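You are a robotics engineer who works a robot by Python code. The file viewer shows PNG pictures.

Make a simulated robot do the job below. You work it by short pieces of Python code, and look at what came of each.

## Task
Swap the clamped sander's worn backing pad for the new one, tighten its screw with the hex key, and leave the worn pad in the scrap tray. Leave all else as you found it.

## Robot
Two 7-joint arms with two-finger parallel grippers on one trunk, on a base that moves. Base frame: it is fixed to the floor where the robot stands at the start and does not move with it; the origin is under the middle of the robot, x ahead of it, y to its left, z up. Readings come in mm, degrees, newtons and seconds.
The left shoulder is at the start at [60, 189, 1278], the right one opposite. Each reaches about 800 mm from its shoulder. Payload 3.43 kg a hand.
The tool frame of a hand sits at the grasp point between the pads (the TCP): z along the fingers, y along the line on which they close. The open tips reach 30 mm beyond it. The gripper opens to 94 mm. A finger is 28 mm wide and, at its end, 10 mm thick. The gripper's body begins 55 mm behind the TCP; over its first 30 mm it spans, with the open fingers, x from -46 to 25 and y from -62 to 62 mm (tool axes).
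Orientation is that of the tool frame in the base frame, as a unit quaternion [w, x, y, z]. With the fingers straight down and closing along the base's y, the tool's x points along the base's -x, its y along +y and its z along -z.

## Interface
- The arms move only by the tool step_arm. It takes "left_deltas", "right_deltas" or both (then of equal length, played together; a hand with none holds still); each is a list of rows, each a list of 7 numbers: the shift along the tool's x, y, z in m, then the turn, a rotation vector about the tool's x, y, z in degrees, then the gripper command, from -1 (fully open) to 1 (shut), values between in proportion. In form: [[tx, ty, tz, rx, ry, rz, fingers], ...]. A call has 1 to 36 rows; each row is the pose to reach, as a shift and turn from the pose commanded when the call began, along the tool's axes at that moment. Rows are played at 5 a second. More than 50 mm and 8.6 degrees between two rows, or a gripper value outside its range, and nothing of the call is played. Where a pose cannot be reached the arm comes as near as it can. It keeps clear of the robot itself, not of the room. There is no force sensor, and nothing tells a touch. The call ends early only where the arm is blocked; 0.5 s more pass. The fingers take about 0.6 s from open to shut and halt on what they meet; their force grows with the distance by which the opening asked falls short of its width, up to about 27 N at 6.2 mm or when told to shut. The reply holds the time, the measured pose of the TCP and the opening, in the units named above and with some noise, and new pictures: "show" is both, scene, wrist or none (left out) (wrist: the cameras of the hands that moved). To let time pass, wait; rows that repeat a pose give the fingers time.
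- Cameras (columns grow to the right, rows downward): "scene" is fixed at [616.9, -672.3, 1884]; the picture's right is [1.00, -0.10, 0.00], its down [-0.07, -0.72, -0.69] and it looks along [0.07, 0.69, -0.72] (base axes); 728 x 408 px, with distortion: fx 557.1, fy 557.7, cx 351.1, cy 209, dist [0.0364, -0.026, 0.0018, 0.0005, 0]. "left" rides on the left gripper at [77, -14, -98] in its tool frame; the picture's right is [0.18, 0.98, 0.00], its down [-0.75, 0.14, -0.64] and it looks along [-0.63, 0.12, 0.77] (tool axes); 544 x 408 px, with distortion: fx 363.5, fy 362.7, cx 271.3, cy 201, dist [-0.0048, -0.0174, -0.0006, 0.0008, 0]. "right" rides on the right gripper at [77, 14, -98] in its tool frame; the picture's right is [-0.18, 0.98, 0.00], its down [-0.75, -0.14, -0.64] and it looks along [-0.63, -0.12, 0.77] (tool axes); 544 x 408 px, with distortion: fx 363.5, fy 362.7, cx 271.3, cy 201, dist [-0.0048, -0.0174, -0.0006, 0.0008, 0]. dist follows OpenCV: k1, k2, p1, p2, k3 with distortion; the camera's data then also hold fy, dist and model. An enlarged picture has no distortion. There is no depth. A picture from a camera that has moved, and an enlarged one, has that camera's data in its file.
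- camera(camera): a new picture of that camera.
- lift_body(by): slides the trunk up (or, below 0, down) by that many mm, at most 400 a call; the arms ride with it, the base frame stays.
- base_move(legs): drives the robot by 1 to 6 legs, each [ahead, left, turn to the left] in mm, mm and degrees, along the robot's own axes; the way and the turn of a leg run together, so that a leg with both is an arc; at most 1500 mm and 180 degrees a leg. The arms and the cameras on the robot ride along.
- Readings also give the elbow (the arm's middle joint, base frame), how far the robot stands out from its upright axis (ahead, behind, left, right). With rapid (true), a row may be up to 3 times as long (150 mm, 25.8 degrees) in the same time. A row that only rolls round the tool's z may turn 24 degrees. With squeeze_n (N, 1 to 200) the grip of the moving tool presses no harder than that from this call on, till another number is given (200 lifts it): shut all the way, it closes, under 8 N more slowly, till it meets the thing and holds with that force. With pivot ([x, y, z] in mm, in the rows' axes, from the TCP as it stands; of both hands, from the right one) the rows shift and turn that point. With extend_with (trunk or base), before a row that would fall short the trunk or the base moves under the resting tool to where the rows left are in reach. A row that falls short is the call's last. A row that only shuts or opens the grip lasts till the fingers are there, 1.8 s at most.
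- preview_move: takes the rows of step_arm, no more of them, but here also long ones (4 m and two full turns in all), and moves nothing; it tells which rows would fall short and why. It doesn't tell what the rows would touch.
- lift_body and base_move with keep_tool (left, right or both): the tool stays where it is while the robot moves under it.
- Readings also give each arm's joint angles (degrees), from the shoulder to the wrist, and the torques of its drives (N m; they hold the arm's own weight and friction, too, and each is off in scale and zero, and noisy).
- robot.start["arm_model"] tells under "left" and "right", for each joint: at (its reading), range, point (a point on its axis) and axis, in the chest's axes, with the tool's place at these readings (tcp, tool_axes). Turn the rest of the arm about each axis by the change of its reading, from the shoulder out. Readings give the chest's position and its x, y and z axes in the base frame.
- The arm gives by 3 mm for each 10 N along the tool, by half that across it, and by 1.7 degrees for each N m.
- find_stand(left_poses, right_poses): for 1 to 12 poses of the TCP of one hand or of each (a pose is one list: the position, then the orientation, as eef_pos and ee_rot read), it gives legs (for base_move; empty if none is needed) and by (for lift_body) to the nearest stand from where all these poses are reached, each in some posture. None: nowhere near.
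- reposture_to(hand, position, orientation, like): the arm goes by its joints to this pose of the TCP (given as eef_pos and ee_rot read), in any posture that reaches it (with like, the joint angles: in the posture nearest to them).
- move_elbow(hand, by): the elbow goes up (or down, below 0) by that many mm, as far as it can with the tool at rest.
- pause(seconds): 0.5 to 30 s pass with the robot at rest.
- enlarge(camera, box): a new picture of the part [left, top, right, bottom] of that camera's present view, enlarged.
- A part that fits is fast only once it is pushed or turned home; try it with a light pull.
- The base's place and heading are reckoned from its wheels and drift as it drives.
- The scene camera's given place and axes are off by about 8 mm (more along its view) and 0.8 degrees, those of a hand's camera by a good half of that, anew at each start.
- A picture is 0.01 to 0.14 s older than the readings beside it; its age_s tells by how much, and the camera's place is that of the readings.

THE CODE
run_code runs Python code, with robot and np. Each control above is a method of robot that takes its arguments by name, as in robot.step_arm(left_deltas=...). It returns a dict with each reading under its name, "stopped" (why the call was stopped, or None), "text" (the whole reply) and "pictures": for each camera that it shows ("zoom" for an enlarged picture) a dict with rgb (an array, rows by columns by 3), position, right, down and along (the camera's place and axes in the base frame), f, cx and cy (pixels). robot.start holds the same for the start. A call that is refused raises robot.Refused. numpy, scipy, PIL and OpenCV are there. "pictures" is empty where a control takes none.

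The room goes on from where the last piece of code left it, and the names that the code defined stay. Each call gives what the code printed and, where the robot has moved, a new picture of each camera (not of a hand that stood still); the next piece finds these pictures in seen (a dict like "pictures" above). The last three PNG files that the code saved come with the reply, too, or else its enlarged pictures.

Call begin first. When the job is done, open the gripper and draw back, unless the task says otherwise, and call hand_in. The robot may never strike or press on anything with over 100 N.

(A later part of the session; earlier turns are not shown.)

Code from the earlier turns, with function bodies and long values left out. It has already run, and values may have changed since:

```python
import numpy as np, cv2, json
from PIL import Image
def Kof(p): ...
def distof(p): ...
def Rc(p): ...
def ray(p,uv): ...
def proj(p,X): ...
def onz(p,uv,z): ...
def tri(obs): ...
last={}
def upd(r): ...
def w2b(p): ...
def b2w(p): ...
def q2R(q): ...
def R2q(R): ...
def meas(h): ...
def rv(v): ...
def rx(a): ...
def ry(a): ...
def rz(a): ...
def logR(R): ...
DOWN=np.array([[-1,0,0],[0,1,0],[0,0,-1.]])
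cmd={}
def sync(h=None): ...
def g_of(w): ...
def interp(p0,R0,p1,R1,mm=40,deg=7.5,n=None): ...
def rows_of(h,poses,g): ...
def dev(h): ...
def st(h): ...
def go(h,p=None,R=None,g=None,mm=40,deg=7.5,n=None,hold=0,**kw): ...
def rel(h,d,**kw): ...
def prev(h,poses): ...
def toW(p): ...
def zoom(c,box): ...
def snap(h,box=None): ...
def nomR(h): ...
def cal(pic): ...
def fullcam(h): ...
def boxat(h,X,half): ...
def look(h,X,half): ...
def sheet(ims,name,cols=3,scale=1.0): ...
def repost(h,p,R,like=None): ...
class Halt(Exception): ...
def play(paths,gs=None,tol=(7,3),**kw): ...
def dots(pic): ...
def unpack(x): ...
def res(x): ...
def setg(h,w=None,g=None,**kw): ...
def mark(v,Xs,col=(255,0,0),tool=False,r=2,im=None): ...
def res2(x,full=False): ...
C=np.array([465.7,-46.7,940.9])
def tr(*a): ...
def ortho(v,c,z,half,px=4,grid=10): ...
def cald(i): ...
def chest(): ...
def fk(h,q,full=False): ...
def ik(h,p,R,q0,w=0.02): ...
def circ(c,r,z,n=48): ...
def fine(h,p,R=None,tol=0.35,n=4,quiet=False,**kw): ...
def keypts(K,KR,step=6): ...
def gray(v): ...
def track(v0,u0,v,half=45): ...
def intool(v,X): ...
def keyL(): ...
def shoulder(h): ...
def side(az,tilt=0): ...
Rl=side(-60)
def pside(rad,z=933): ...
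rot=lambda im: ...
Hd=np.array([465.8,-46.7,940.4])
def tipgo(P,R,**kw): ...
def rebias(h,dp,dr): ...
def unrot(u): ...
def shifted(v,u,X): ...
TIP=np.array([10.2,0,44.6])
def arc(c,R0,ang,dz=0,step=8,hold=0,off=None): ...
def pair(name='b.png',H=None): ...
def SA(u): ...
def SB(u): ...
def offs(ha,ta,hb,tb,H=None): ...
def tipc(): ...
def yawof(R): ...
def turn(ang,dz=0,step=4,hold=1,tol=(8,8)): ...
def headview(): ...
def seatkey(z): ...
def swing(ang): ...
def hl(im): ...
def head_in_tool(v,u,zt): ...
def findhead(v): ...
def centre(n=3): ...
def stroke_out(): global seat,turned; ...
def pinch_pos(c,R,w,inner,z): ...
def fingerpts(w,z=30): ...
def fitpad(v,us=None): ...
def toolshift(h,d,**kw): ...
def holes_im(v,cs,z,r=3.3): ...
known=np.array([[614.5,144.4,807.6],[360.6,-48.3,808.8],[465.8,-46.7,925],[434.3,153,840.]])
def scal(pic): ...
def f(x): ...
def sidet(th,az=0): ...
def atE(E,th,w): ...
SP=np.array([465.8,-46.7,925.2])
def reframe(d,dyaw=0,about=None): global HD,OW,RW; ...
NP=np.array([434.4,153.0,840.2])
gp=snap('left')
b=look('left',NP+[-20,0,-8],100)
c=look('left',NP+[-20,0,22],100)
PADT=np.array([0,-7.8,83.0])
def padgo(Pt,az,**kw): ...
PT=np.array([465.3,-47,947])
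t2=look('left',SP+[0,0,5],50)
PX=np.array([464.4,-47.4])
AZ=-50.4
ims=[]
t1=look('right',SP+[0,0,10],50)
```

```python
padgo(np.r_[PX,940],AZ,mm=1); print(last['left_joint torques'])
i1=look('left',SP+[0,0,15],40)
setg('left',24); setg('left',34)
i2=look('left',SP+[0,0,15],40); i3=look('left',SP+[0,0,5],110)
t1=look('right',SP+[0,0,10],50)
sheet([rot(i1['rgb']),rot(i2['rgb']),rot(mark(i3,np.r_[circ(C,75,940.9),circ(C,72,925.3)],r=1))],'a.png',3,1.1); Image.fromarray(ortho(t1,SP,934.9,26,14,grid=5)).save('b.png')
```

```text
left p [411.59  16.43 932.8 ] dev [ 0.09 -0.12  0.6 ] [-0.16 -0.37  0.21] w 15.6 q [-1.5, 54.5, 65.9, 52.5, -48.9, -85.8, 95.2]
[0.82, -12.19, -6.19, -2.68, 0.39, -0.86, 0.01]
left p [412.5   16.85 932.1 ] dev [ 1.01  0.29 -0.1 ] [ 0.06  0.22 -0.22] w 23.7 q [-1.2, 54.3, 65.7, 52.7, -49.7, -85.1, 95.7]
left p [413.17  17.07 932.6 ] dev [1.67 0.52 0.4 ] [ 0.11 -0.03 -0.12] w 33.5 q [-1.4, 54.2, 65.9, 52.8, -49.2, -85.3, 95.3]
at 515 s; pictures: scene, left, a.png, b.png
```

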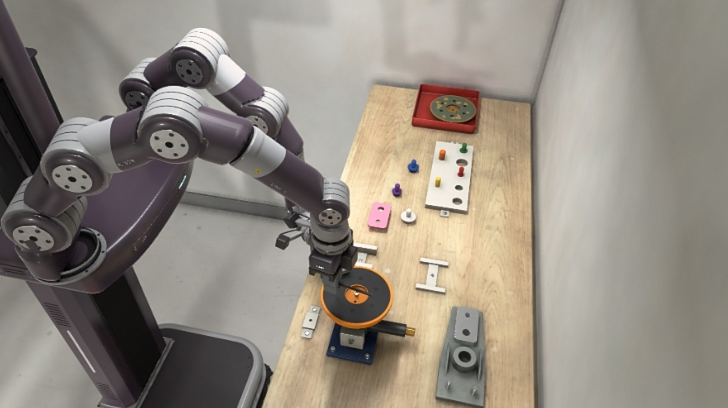

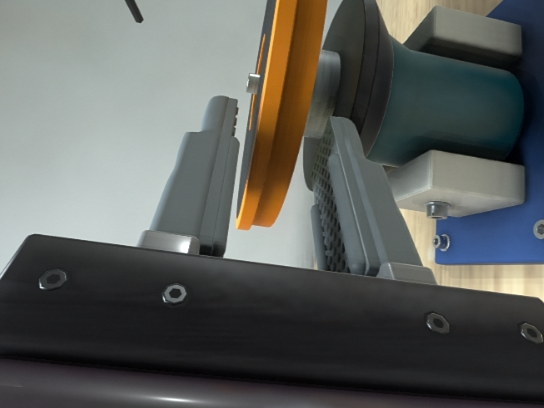

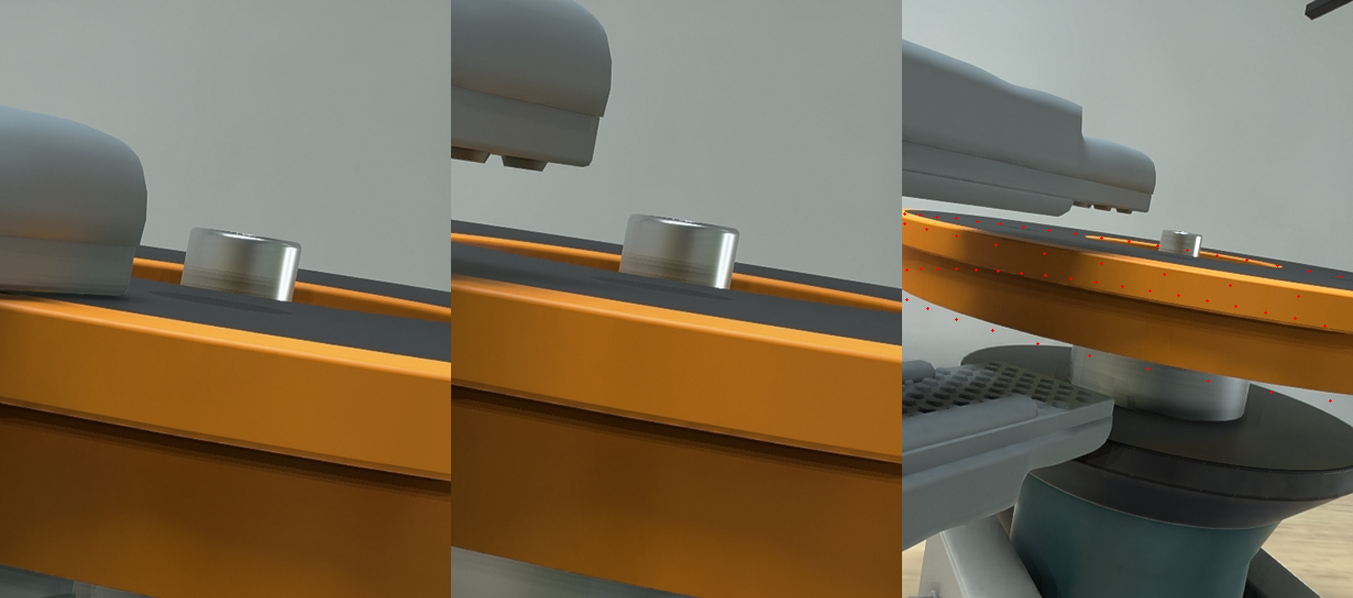

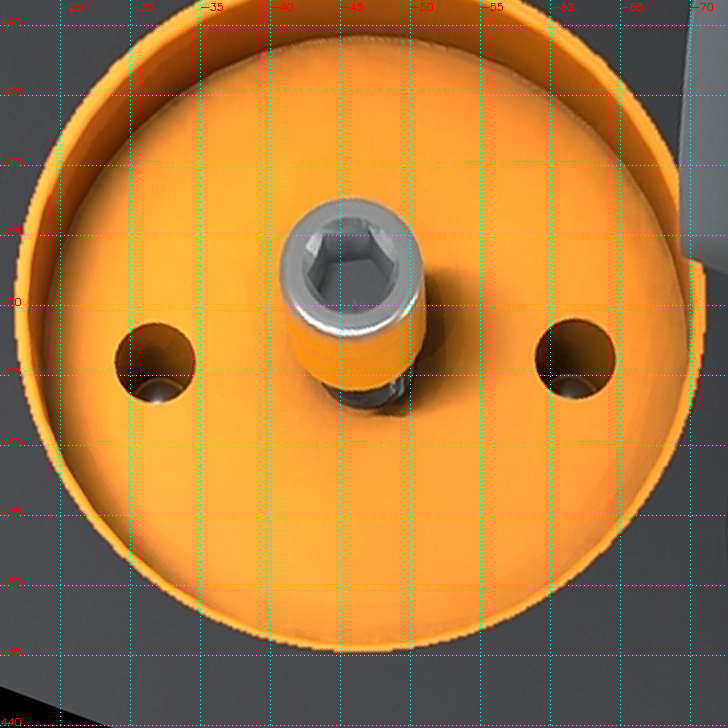

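```python
rel('right',[-90,-60,30])
Rl50=cmd['left'][1]
toolshift('left',[0,0,-55],mm=12)
rel('left',[-20,30,85],mm=25)
r=upd(robot.base_move(legs=[[95,10,0]])); print(last['robot x, y, heading'],chest()[0]); sync()
go('left',pside(150,1010),Rl)
go('right',[440,-70,1040],rz(20)@DOWN)
go('right',[450,-75,1015],rz(0)@DOWN)
t1=look('right',SP+[0,0,12],50); h2=look('right',known[0],34)
Image.fromarray(ortho(t1,SP,934.9,26,14,grid=5)).save('b.png'); Image.fromarray(mark(h2,known)).save('a.png')
```

```text
right p [ 334.1  -144.19 1059.9 ] dev [-0.9   0.81 -0.1 ] [-0.23 -0.02  0.21] w 4.4 q [-8.1, 18.2, 24.2, 100.4, -0.4, 37.2, 18.3]
left p [376.57  59.05 932.  ] dev [ 0.14  0.12 -0.2 ] [ 0.21  0.12 -0.04] w 33.5 q [7.0, 50.9, 70.3, 57.2, -57.4, -89.0, 91.3]
left p [ 357.05   88.97 1017.3 ] dev [0.62 0.04 0.1 ] [0.21 0.12 0.12] w 33.5 q [13.9, 28.1, 73.9, 75.5, -64.2, -88.7, 92.2]
[275.3, 196.6, -18.9] [   0.01    3.81 1214.2 ]
left p [ 392.24   84.52 1008.9 ] dev [ 1.54  1.32 -1.1 ] [0.15 0.25 0.06] w 33.5 q [16.9, 27.4, 76.7, 78.5, -76.9, -90.3, 87.4]
right p [ 439.66  -70.88 1038.8 ] dev [-0.34 -0.88 -1.2 ] [ 0.18 -0.18  0.08] w 4.4 q [-16.6, 23.8, 24.0, 95.2, 0.3, 36.8, -3.8]
right p [ 451.86  -76.35 1014.7 ] dev [ 1.86 -1.35 -0.3 ] [ 0.24 -0.08  0.06] w 4.4 q [-15.6, 28.0, 24.9, 92.4, 0.2, 34.5, 15.4]
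at 525 s; pictures: scene, right, left, b.png, a.png
```

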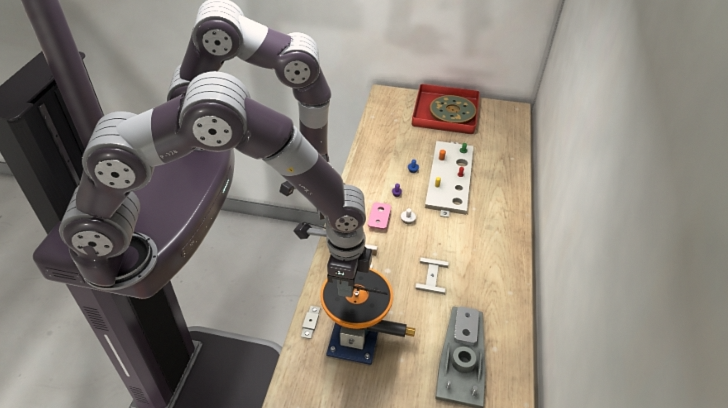

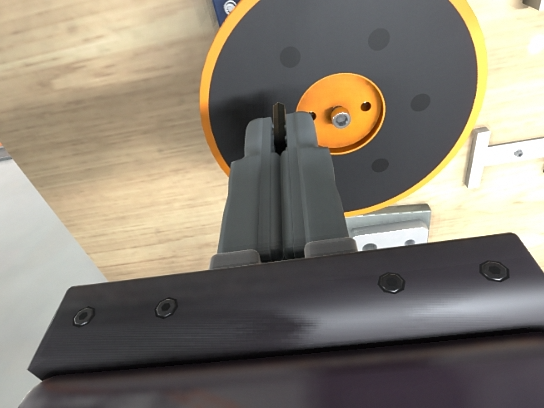

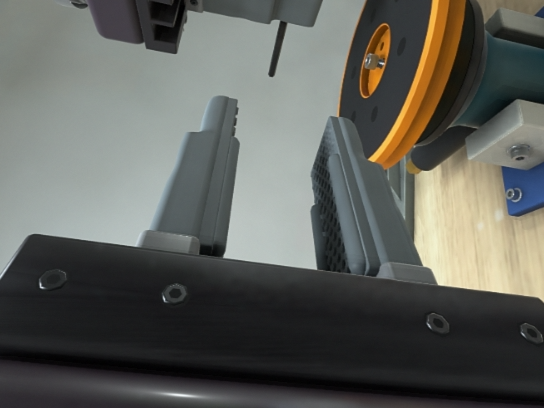

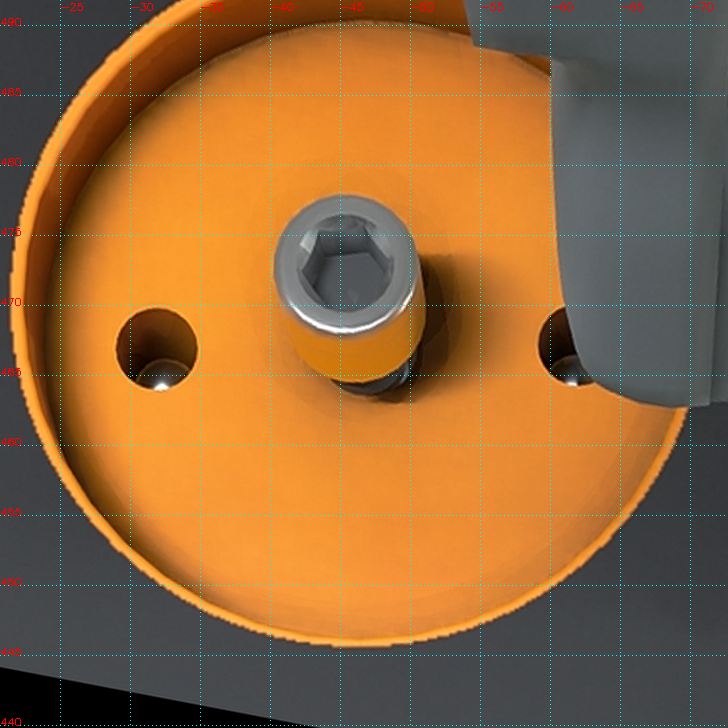

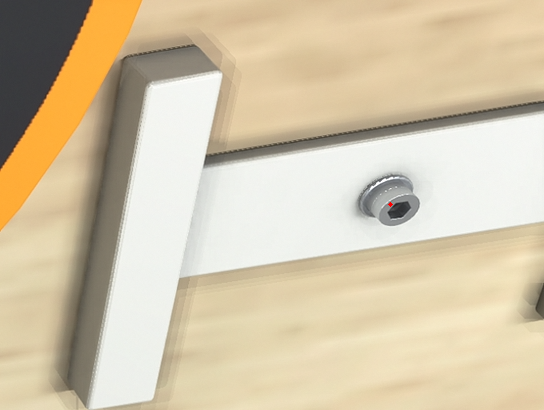

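```python
rebias('left',[1.0,1.0,-0.7],[0.15,0.2,0.05]); rebias('right',[0.6,-1.0,-0.6],[0.2,-0.1,0.05])
go('left',pside(135,933.5),Rl,mm=25); go('left',pside(108,933.5),Rl,mm=15); go('left',pside(84,933.3),Rl,mm=10)
b=look('left',C+[0,0,-8],110)
Image.fromarray(rot(mark(b,np.r_[circ(C,75,940.9),circ(C,72,925.3)],r=1))).save('a.png')
Hn=Hd+[0,0,5]
tipgo(Hn+[0,0,22],DOWN)
play({'right':arc(Hn+[0,0,22],DOWN,153.6)})
tipgo(Hn+[0,0,7],cmd['right'][1],mm=6)
a,b=pair(H=Hn)
```

```text
left p [397.65  68.83 933.5 ] dev [-0.55 -1.38  0.  ] [-0.03  0.07 -0.19] w 33.5 q [13.2, 47.7, 74.5, 63.1, -73.6, -91.4, 84.9]
left p [412.4   45.21 932.8 ] dev [ 0.7  -1.62 -0.7 ] [-0.23 -0.28 -0.43] w 33.5 q [7.2, 49.0, 73.0, 61.9, -67.6, -91.9, 86.2]
left p [424.42  25.31 933.  ] dev [ 0.72 -0.73 -0.3 ] [-0.19 -0.17 -0.34] w 33.5 q [2.4, 49.6, 71.5, 61.2, -62.8, -91.2, 88.0]
right p [ 476.36  -47.37 1013.1 ] dev [ 0.36 -0.67  1.1 ] [-0.02  0.11  0.06] w 4.4 q [-18.5, 34.2, 21.7, 84.5, -0.1, 39.7, 18.6]
right p [ 456.54  -42.46 1013.6 ] dev [-0.12 -0.3   1.6 ] [-0.33  0.25 -0.18] w 4.4 q [-20.0, 30.9, 24.0, 88.0, -0.3, 37.4, -133.1]
right p [456.32 -41.49 997.8 ] dev [-0.35  0.68  0.8 ] [-0.23  0.02  0.07] w 4.4 q [-20.1, 32.4, 25.0, 87.6, -0.4, 35.0, -133.3]
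at 536 s; pictures: scene, right, left, a.png, b.png
```

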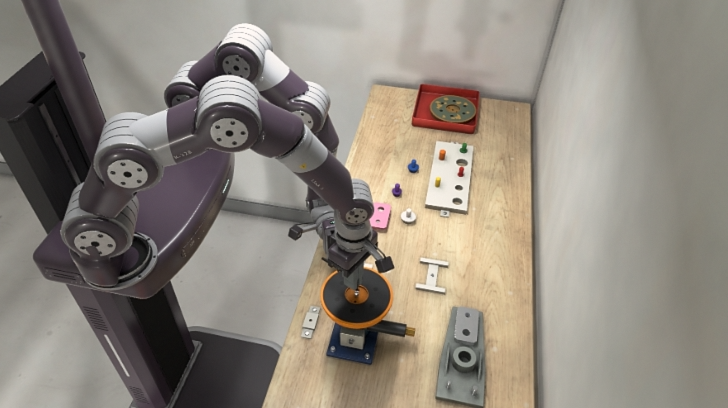

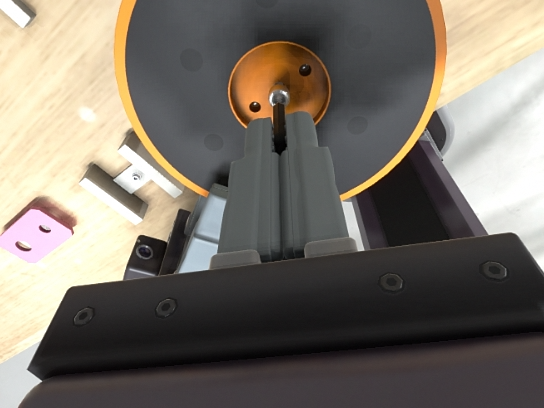

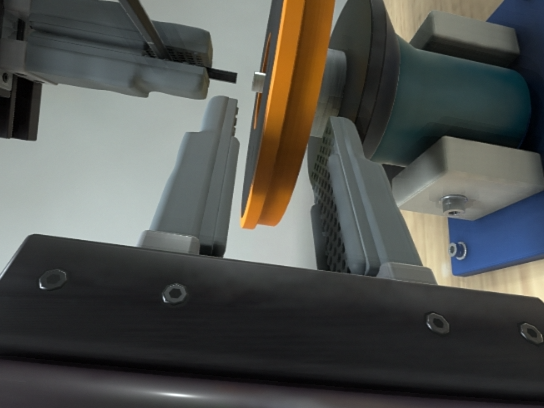

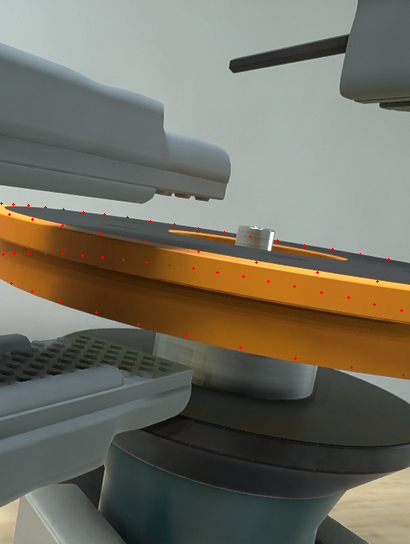

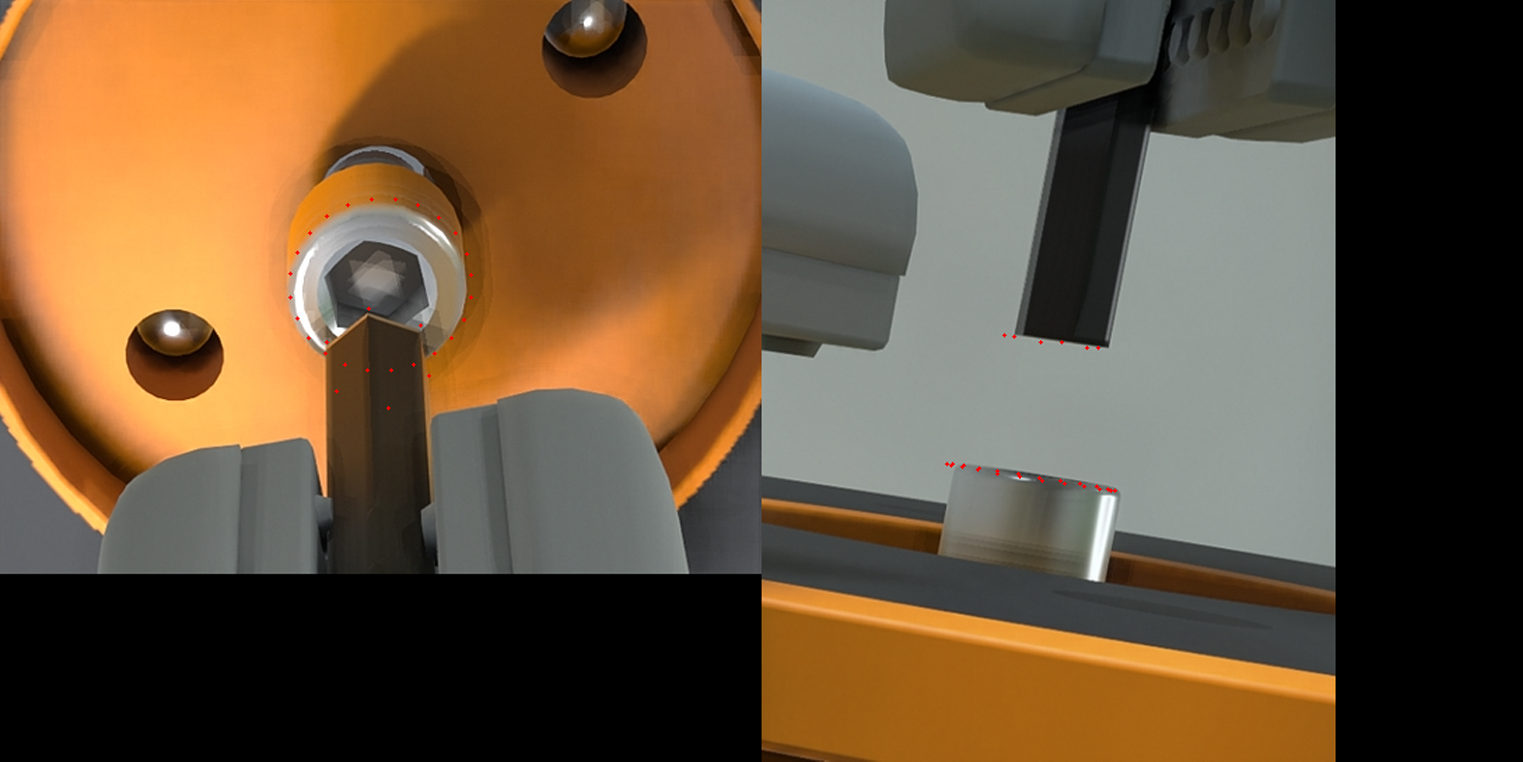

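```python
o=offs((377,288),(379,367),(1036,477),(1062,341),H=Hn)
setg('left',22)
rel('right',[-o[0],-o[1],-(o[2]-2.5)],mm=3)
a,b=pair(H=Hn)
```

```text
tip - head [-0.55  0.43  8.32] [0.01 0.01]
left p [424.26  25.79 933.2 ] dev [ 0.56 -0.26 -0.1 ] [-0.26 -0.03 -0.34] w 21.4 q [2.5, 49.5, 71.5, 61.2, -62.8, -91.2, 88.0]
right p [457.46 -42.37 991.7 ] dev [0.25 0.23 0.52] [-0.24 -0.1   0.07] w 4.4 q [-20.0, 33.0, 25.2, 87.3, -0.4, 34.3, -133.4]
at 538 s; pictures: scene, right, left, b.png
```

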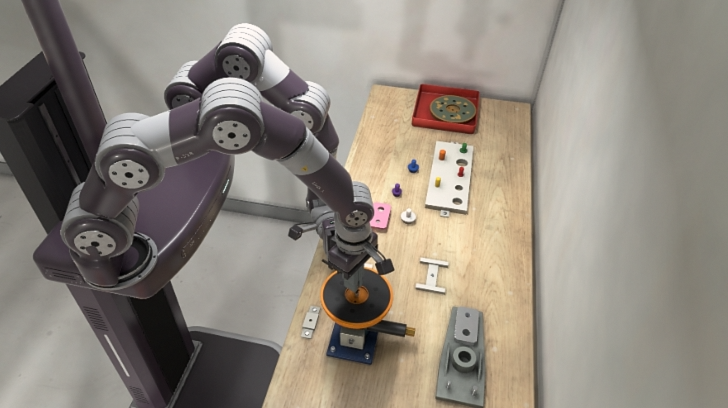

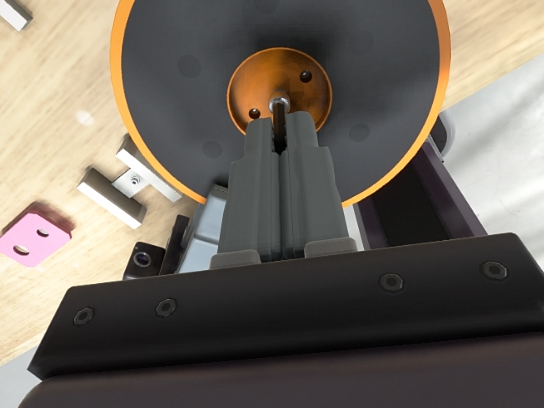

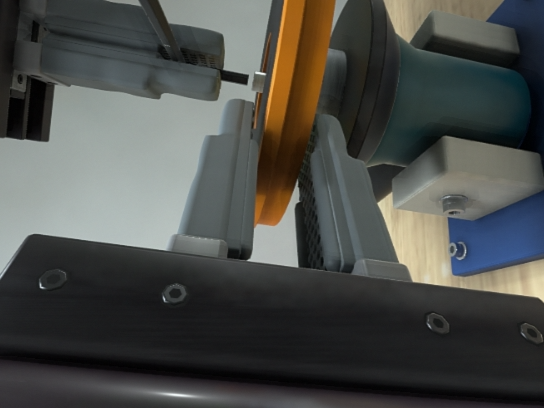

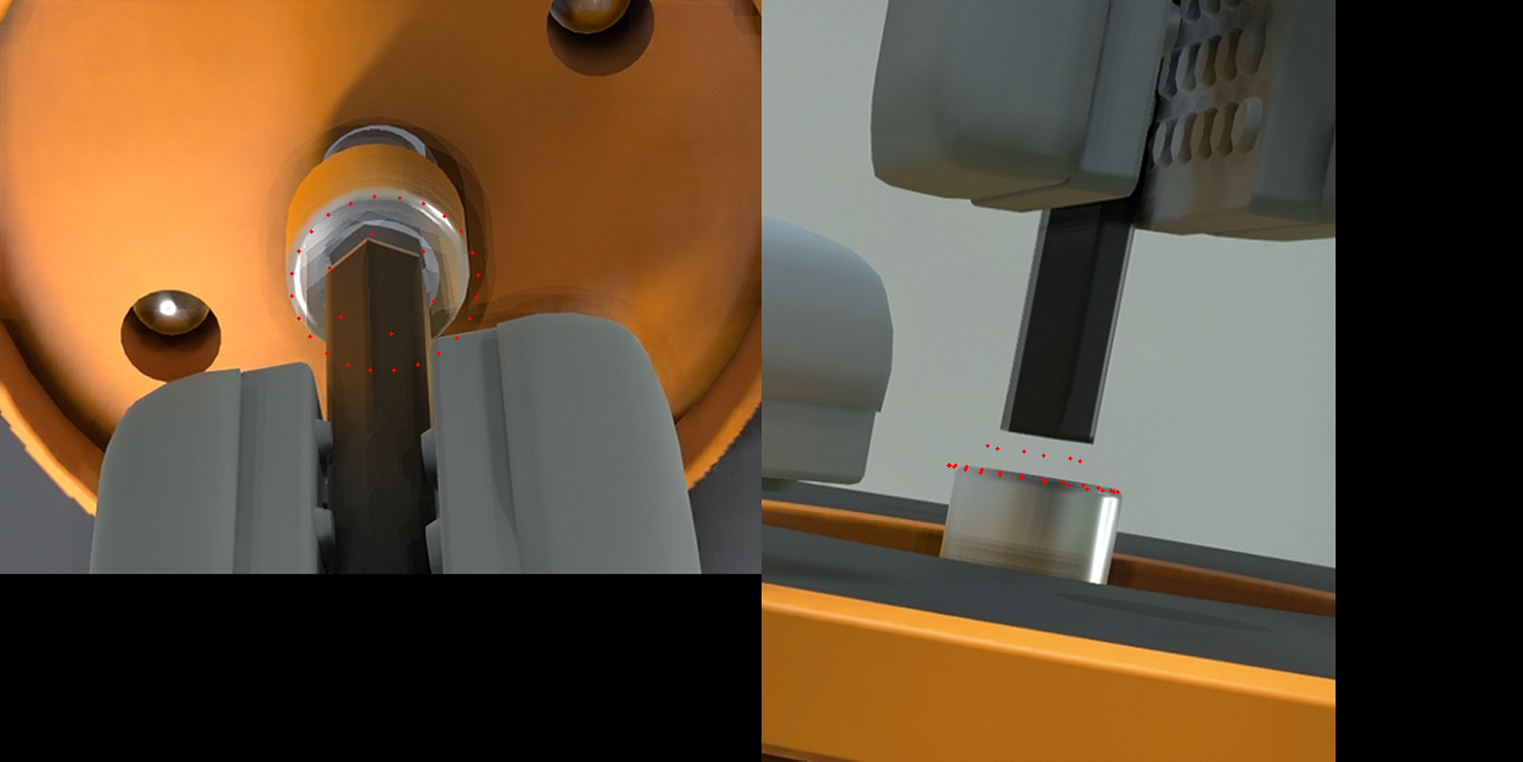

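```python
o=offs((377,270),(378,292),(1038,479),(1047,436),H=Hn)
REF=dict(v=a,u=np.array(SA((377,270))),o=o.copy(),box=boxat('right',Hn,34))
top=tipc()[2]-o[2]; seat=np.r_[tipc()[:2]-o[:2]*0.7,top-4.6]; NOM=seat[:2].copy(); print(seat)
boxL=boxat('left',Hd+[0,0,8],34)
ims=[headview()]
seatkey(seat[2]); ims.append(headview())
for i in range(3):
    turn(-40,dz=-40/360,step=5); ims.append(headview())
print([hl(i) for i in ims])
ims.append(look('right',Hn,50)['rgb'])
sheet(ims,'a.png',3,0.8)
```

```text
tip - head [-0.02 -0.02  2.65] [0.02 0.02]
[466.36 -47.11 939.33]
seat dz 0.7 t2 -13.8 [1.08, -13.79, -7.64, -3.35, -0.35, -0.44, 0.06]
yaw 113.6 dev [-0.07  0.39  2.19] [-0.21  0.09  0.04] w 4.4 tq [0.98, -13.72, -7.04, -2.62, -0.17, 0.23, 0.01] L tq [0.93] [0.81 0.88 0.2 ]
yaw 73.6 dev [-0.51 -0.28  2.5 ] [0.07 0.57 0.02] w 4.4 tq [0.82, -13.74, -8.0, -3.6, -0.21, -0.06, -0.01] L tq [1.02] [0.55 0.69 0.3 ]
yaw 33.6 dev [-0.08  0.95  2.21] [-0.26  0.   -0.08] w 4.4 tq [1.33, -12.83, -7.33, -3.02, -0.27, 0.05, -0.03] L tq [1.0] [0.58 0.91 0.2 ]
[(np.int64(320), np.int64(379), np.float64(249.2)), (np.int64(319), np.int64(379), np.float64(252.6)), (np.int64(321), np.int64(379), np.float64(251.6)), (np.int64(324), np.int64(381), np.float64(248.3)), (np.int64(313), np.int64(381), np.float64(249.1))]
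at 546 s; pictures: scene, right, a.png
```

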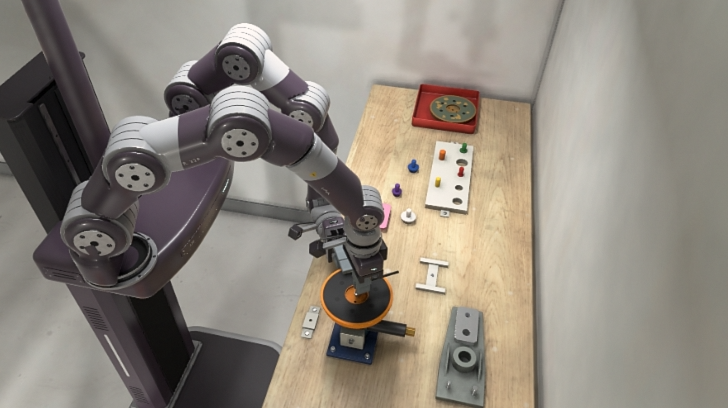

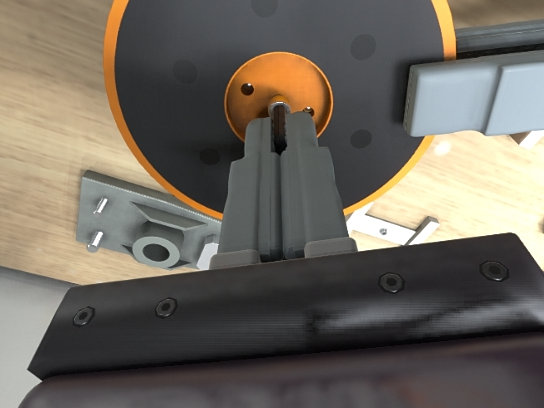

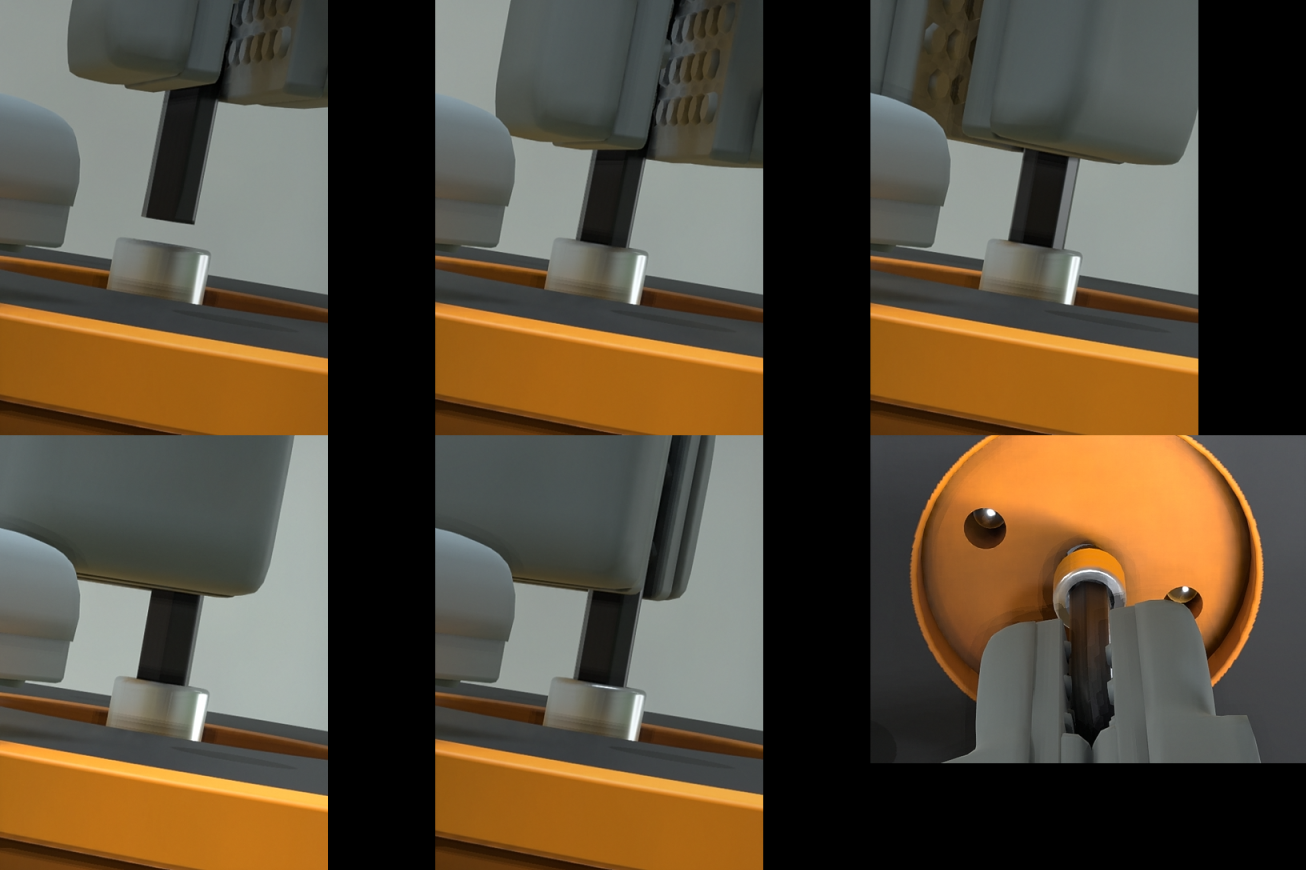

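```python
rel('right',[0,0.7,0],quiet=True); NOM=tipc()[:2].copy()
ims=[ims[0]]
turn(-90,dz=-0.25,step=7.5); ims.append(headview())
turn(-95,dz=-0.25,step=7.5); turn(5,step=5); ims.append(headview())
seat=tipc().copy(); turned=300
go('right',seat+[0,0,9]-cmd['right'][1]@TIP,mm=3,quiet=True); ims.append(headview())
print([hl(i) for i in ims])
sheet(ims,'a.png',4,0.9)
```

```text
yaw -56.4 dev [-0.63 -0.49  1.46] [-0.11  0.04 -0.11] w 4.4 tq [0.33, -13.69, -7.9, -3.33, 0.08, -0.08, 0.04] L tq [1.0] [0.81 0.56 0.2 ]
yaw -151.4 dev [ 0.6  -0.18  2.21] [0.1  0.05 0.08] w 4.4 tq [-0.52, -13.89, -8.2, -3.55, 0.06, -0.22, 0.02] L tq [1.04] [ 0.02 -0.23 -0.4 ]
yaw -146.4 dev [-1.06  0.39  1.61] [-0.15  0.05 -0.31] w 4.4 tq [-0.84, -14.1, -7.81, -3.56, 0.04, -0.27, 0.03] L tq [1.07] [ 0.08 -0.1  -0.4 ]
[(np.int64(320), np.int64(379), np.float64(249.2)), (np.int64(315), np.int64(380), np.float64(245.1)), (np.int64(323), np.int64(372), np.float64(243.0)), (np.int64(312), np.int64(372), np.float64(243.8))]
at 554 s; pictures: scene, right, a.png
```

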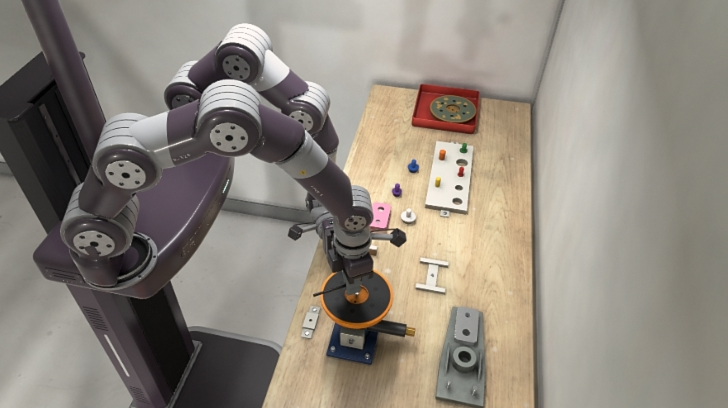

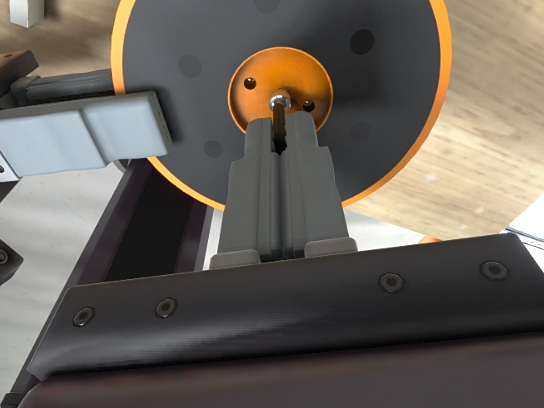

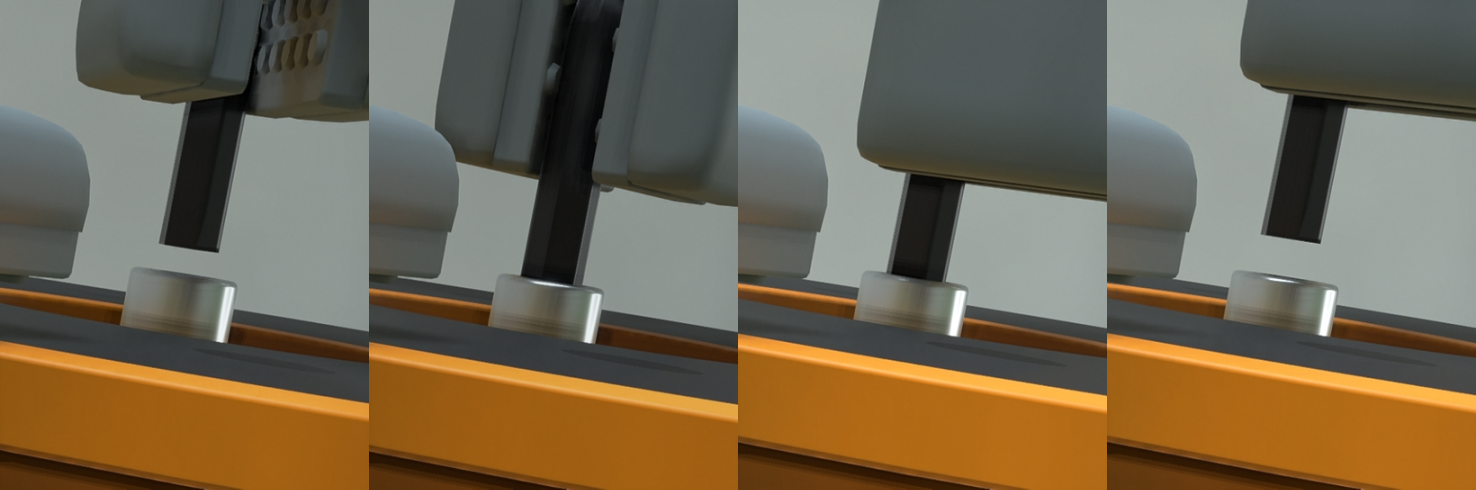

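```python
def stroke_in():
    global turned,seat
    swing(300); go('right',seat+[0,0,7.3]-cmd['right'][1]@TIP,mm=3,quiet=True)
    centre(); seatkey(seat[2]); seat[:2]=NOM; go('right',seat-cmd['right'][1]@TIP,quiet=True)
    for k in range(3):
        turn(-305/3,dz=-100/360,step=8)
        if abs(last['right_joint torques'][6])>0.2: raise Halt('torque')
    turn(5,step=5); turned+=300; seat=tipc().copy()
    go('right',seat+[0,0,9]-cmd['right'][1]@TIP,mm=3,quiet=True); ims.append(headview())
ims=[]
for i in range(4): stroke_in()
print(turned,[hl(i) for i in ims])
sheet(ims,'a.png',4,0.9)
```

```text
yaw 153.6 dev [-0.53  0.2   0.51] [0.12 0.11 0.18] w 4.4 tq [-0.05, -14.84, -8.42, -3.5, 0.03, 0.01, 0.04] L tq [1.04] [ 0.3  -0.13 -0.5 ]
  centre [-0.57  0.58] match 0.94
  centre [-0.2  -0.26] match 0.95
seat dz 2.2 t2 -13.5 [0.82, -13.54, -7.64, -3.35, -0.3, -0.46, 0.03]
yaw 51.9 dev [-2.06  0.57  1.69] [-0.25 -0.04  0.01] w 4.4 tq [0.68, -13.96, -8.3, -3.79, -0.02, -0.1, 0.03] L tq [1.01] [-0.11 -0.17 -0.3 ]
yaw -49.7 dev [-1.04 -1.54  1.76] [-0.11  0.03 -0.22] w 4.4 tq [-0.55, -13.91, -7.92, -3.26, -0.02, -0.1, 0.04] L tq [0.99] [ 0.18 -0.07 -0.5 ]
yaw -151.4 dev [ 0.63 -0.27  1.84] [-0.41  0.07 -0.14] w 4.4 tq [-0.68, -13.73, -7.39, -2.95, 0.04, -0.16, -0.09] L tq [1.01] [-0.01 -0.14 -0.4 ]
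yaw -146.4 dev [-0.24  0.46  1.64] [-0.15  0.05 -0.08] w 4.4 tq [0.17, -13.13, -6.95, -2.64, 0.06, 0.1, 0.08] L tq [0.87] [ 0.11 -0.2  -0.5 ]
yaw 153.6 dev [-1.41  0.64 -1.16] [-0.23  0.02  0.07] w 4.4 tq [-0.29, -14.44, -8.7, -3.68, -0.02, 0.05, 0.05] L tq [0.97] [ 0.3  -0.13 -0.5 ]
  centre [-0.48 -0.24] match 0.92
  centre [0.52 0.14] match 0.90
  centre [0.52 0.14] match 0.90
seat dz 1.5 t2 -12.9 [1.0, -12.89, -7.42, -3.25, -0.27, -0.21, 0.01]
yaw 51.9 dev [-0.53 -0.19  2.12] [ 0.03  0.16 -0.46] w 4.4 tq [0.33, -13.93, -8.5, -3.89, -0.14, -0.21, -0.02] L tq [0.94] [ 0.05 -0.01 -0.5 ]
yaw -49.7 dev [-0.13  0.14  1.  ] [ 0.15  0.55 -0.06] w 4.4 tq [0.67, -14.19, -7.34, -2.86, -0.1, 0.08, 0.06] L tq [1.0] [ 0.18 -0.07 -0.5 ]
yaw -151.4 dev [-0.51  0.61  1.47] [-0.14  0.32 -0.26] w 4.4 tq [0.74, -13.87, -7.34, -2.7, -0.05, -0.19, 0.03] L tq [1.07] [ 0.11 -0.2  -0.4 ]
yaw -146.4 dev [-0.99  0.2   1.37] [-0.2   0.16 -0.54] w 4.4 tq [0.38, -12.24, -6.67, -2.71, -0.03, 0.01, 0.02] L tq [0.93] [ 0.02 -0.23 -0.3 ]
yaw 153.6 dev [-0.27 -0.56 -0.03] [-0.44  0.26  0.07] w 4.4 tq [-0.55, -15.21, -8.23, -3.37, -0.1, 0.05, 0.03] L tq [0.92] [ 0.3  -0.13 -0.5 ]
  centre [ 0.05 -0.07] match 0.92
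seat dz 2.8 t2 -13.1 [0.97, -13.14, -7.7, -3.33, -0.18, -0.04, 0.0]
yaw 51.9 dev [-1.17 -0.19  1.35] [-0.26  0.37 -0.13] w 4.4 tq [0.05, -14.44, -8.42, -3.81, -0.06, -0.16, 0.02] L tq [0.99] [ 0.11  0.12 -0.4 ]
yaw -49.7 dev [-0.16 -1.35  0.03] [-0.13  0.39 -0.28] w 4.4 tq [0.7, -13.19, -7.58, -3.45, -0.26, -0.49, 0.05] L tq [0.88] [ 0.14  0.34 -0.4 ]
yaw -151.4 dev [-0.09 -0.31  1.81] [ 0.01  0.26 -0.26] w 4.4 tq [0.96, -12.98, -6.74, -2.54, -0.23, -0.17, 0.04] L tq [0.99] [ 0.02  0.09 -0.3 ]
yaw -146.4 dev [-0.17 -1.    1.41] [ 0.1   0.31 -0.08] w 4.4 tq [0.39, -13.58, -7.27, -2.87, -0.09, 0.0, 0.02] L tq [0.94] [ 0.43 -0.2  -0.5 ]
yaw 153.6 dev [ 0.24 -0.49 -0.69] [-0.11  0.01  0.07] w 4.4 tq [0.04, -14.29, -8.8, -3.86, -0.09, 0.09, 0.03] L tq [0.95] [ 0.21 -0.17 -0.5 ]
  centre [-0.49 -0.51] match 0.92
  centre [ 0.51 -0.13] match 0.90
  centre [ 0.51 -0.13] match 0.91
seat dz 2.6 t2 -13.4 [-0.34, -13.41, -7.63, -3.13, 0.0, -0.09, 0.04]
yaw 51.9 dev [-0.67  0.83  0.79] [ 0.07 -0.09 -0.46] w 4.4 tq [1.09, -13.74, -6.98, -2.37, -0.45, 0.55, -0.02] L tq [0.93] [ 0.05 -0.01 -0.2 ]
yaw -49.7 dev [-0.57 -0.44  2.16] [ 0.09  0.33 -0.38] w 4.4 tq [1.2, -12.7, -7.22, -2.97, -0.29, -0.04, -0.01] L tq [0.99] [ 0.08 -0.1  -0.2 ]
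yaw -151.4 dev [-0.25 -1.1   0.24] [0.06 0.15 0.08] w 4.4 tq [0.96, -13.77, -7.3, -2.92, -0.15, -0.03, 0.02] L tq [0.96] [ 0.21 -0.17 -0.2 ]
yaw -146.4 dev [-0.32 -1.16  1.84] [-0.05  0.1  -0.2 ] w 4.4 tq [1.12, -12.75, -7.45, -2.95, -0.17, 0.27, 0.01] L tq [0.96] [ 0.24 -0.26 -0.2 ]
1500 [(np.int64(333), np.int64(372), np.float64(242.3)), (np.int64(343), np.int64(372), np.float64(239.8)), (np.int64(352), np.int64(372), np.float64(240.1)), (np.int64(364), np.int64(374), np.float64(234.1))]
at 643 s; pictures: scene, right, a.png
```

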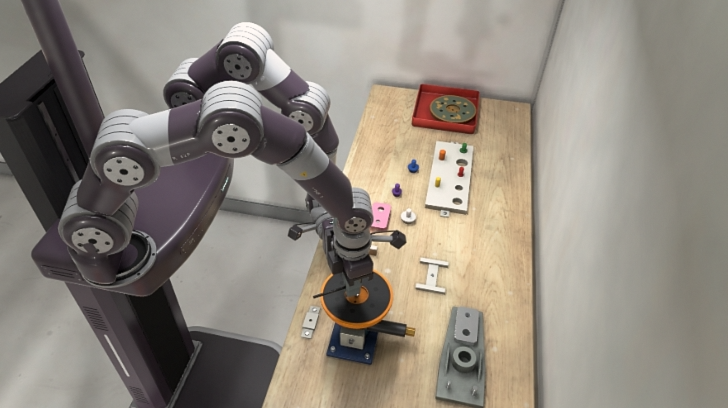

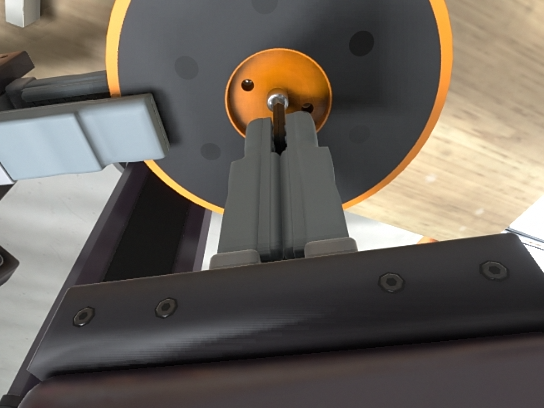

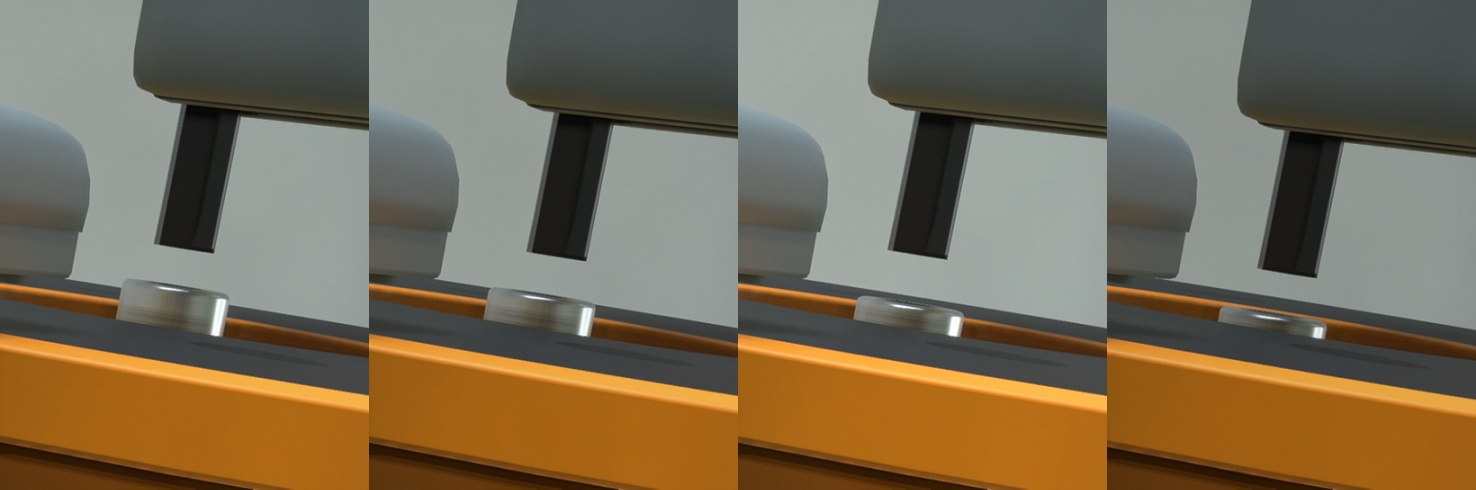

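```python
NOM=NOM+[0,0.3]
def reseat(ang):
    global seat
    swing(ang); go('right',seat+[0,0,7.3]-cmd['right'][1]@TIP,mm=3,quiet=True)
    centre(); seatkey(seat[2]); seat[:2]=NOM; go('right',seat-cmd['right'][1]@TIP,quiet=True)
reseat(300); ims=[]
for k in (65,60,40,30,25,25):
    turn(-k,dz=-k/368,step=6)
    if abs(last['right_joint torques'][6])>0.18: raise Halt('torque')
turn(5,step=5); turned+=240; seat=tipc().copy(); ims.append(headview())
go('right',seat+[0,0,9]-cmd['right'][1]@TIP,mm=3,quiet=True); ims.append(headview())
reseat(240); ims.append(headview())
sheet(ims,'a.png',3,0.9)
```

```text
yaw 153.6 dev [-0.91  0.39  0.04] [-0.21  0.24  0.07] w 4.4 tq [-0.16, -15.05, -8.54, -3.56, -0.07, 0.01, 0.07] L tq [0.96] [ 0.27 -0.36 -0.3 ]
  centre [-0.2 -1.2] match 0.90
  centre [0.56 0.21] match 0.87
  centre [-0.38  0.16] match 0.90
seat dz 1.2 t2 -14.6 [-0.46, -14.6, -7.78, -3.21, 0.01, -0.18, 0.04]
yaw 88.6 dev [-0.42 -1.07  2.72] [ 0.07  0.09 -0.17] w 4.4 tq [1.49, -13.09, -7.5, -2.94, -0.21, -0.01, 0.06] L tq [1.0] [ 0.08 -0.1  -0.2 ]
yaw 28.6 dev [-0.47 -0.74  2.88] [-0.39  0.33 -0.38] w 4.4 tq [0.66, -13.5, -6.91, -2.76, -0.16, -0.09, -0.08] L tq [0.94] [ 0.15  0.02 -0.2 ]
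yaw -11.4 dev [ 0.26 -0.63  0.09] [ 0.21  0.36 -0.28] w 4.4 tq [0.21, -14.5, -7.69, -3.31, -0.23, -0.3, 0.01] L tq [0.97] [ 0.34 -0.23 -0.2 ]
yaw -41.4 dev [-1.   -0.82  1.27] [ 0.22 -0.05 -0.16] w 4.4 tq [0.51, -12.53, -7.16, -2.72, -0.17, 0.24, 0.01] L tq [0.95] [ 0.15 -0.29 -0.2 ]
yaw -66.4 dev [ 0.61 -0.25  2.54] [-0.12  0.3  -0.12] w 4.4 tq [-0.46, -14.43, -7.64, -3.2, 0.06, -0.16, 0.01] L tq [0.84] [ 0.08 -0.1  -0.2 ]
yaw -91.4 dev [-0.84 -0.09  1.31] [-0.02  0.16  0.06] w 4.4 tq [0.33, -12.99, -7.72, -3.28, -0.07, 0.03, 0.04] L tq [1.01] [ 0.27 -0.36 -0.2 ]
yaw -86.4 dev [-0.24  0.18  2.01] [ 0.06  0.1  -0.43] w 4.4 tq [0.47, -12.76, -6.84, -2.7, -0.26, -0.15, 0.0] L tq [0.95] [-0.01 -0.14 -0.1 ]
yaw 153.6 dev [-1.48  0.53 -0.89] [-0.34  0.14 -0.33] w 4.4 tq [0.26, -14.34, -8.68, -3.62, -0.02, 0.11, 0.01] L tq [0.96] [ 0.27 -0.36 -0.3 ]
  centre [-0.41 -0.01] match 0.88
  centre [-0.41 -0.01] match 0.88
  centre [0.59 0.38] match 0.84
seat dz 2.3 t2 -13.2 [0.76, -13.16, -7.22, -2.95, -0.32, -0.31, 0.07]
at 680 s; pictures: scene, right, a.png
```

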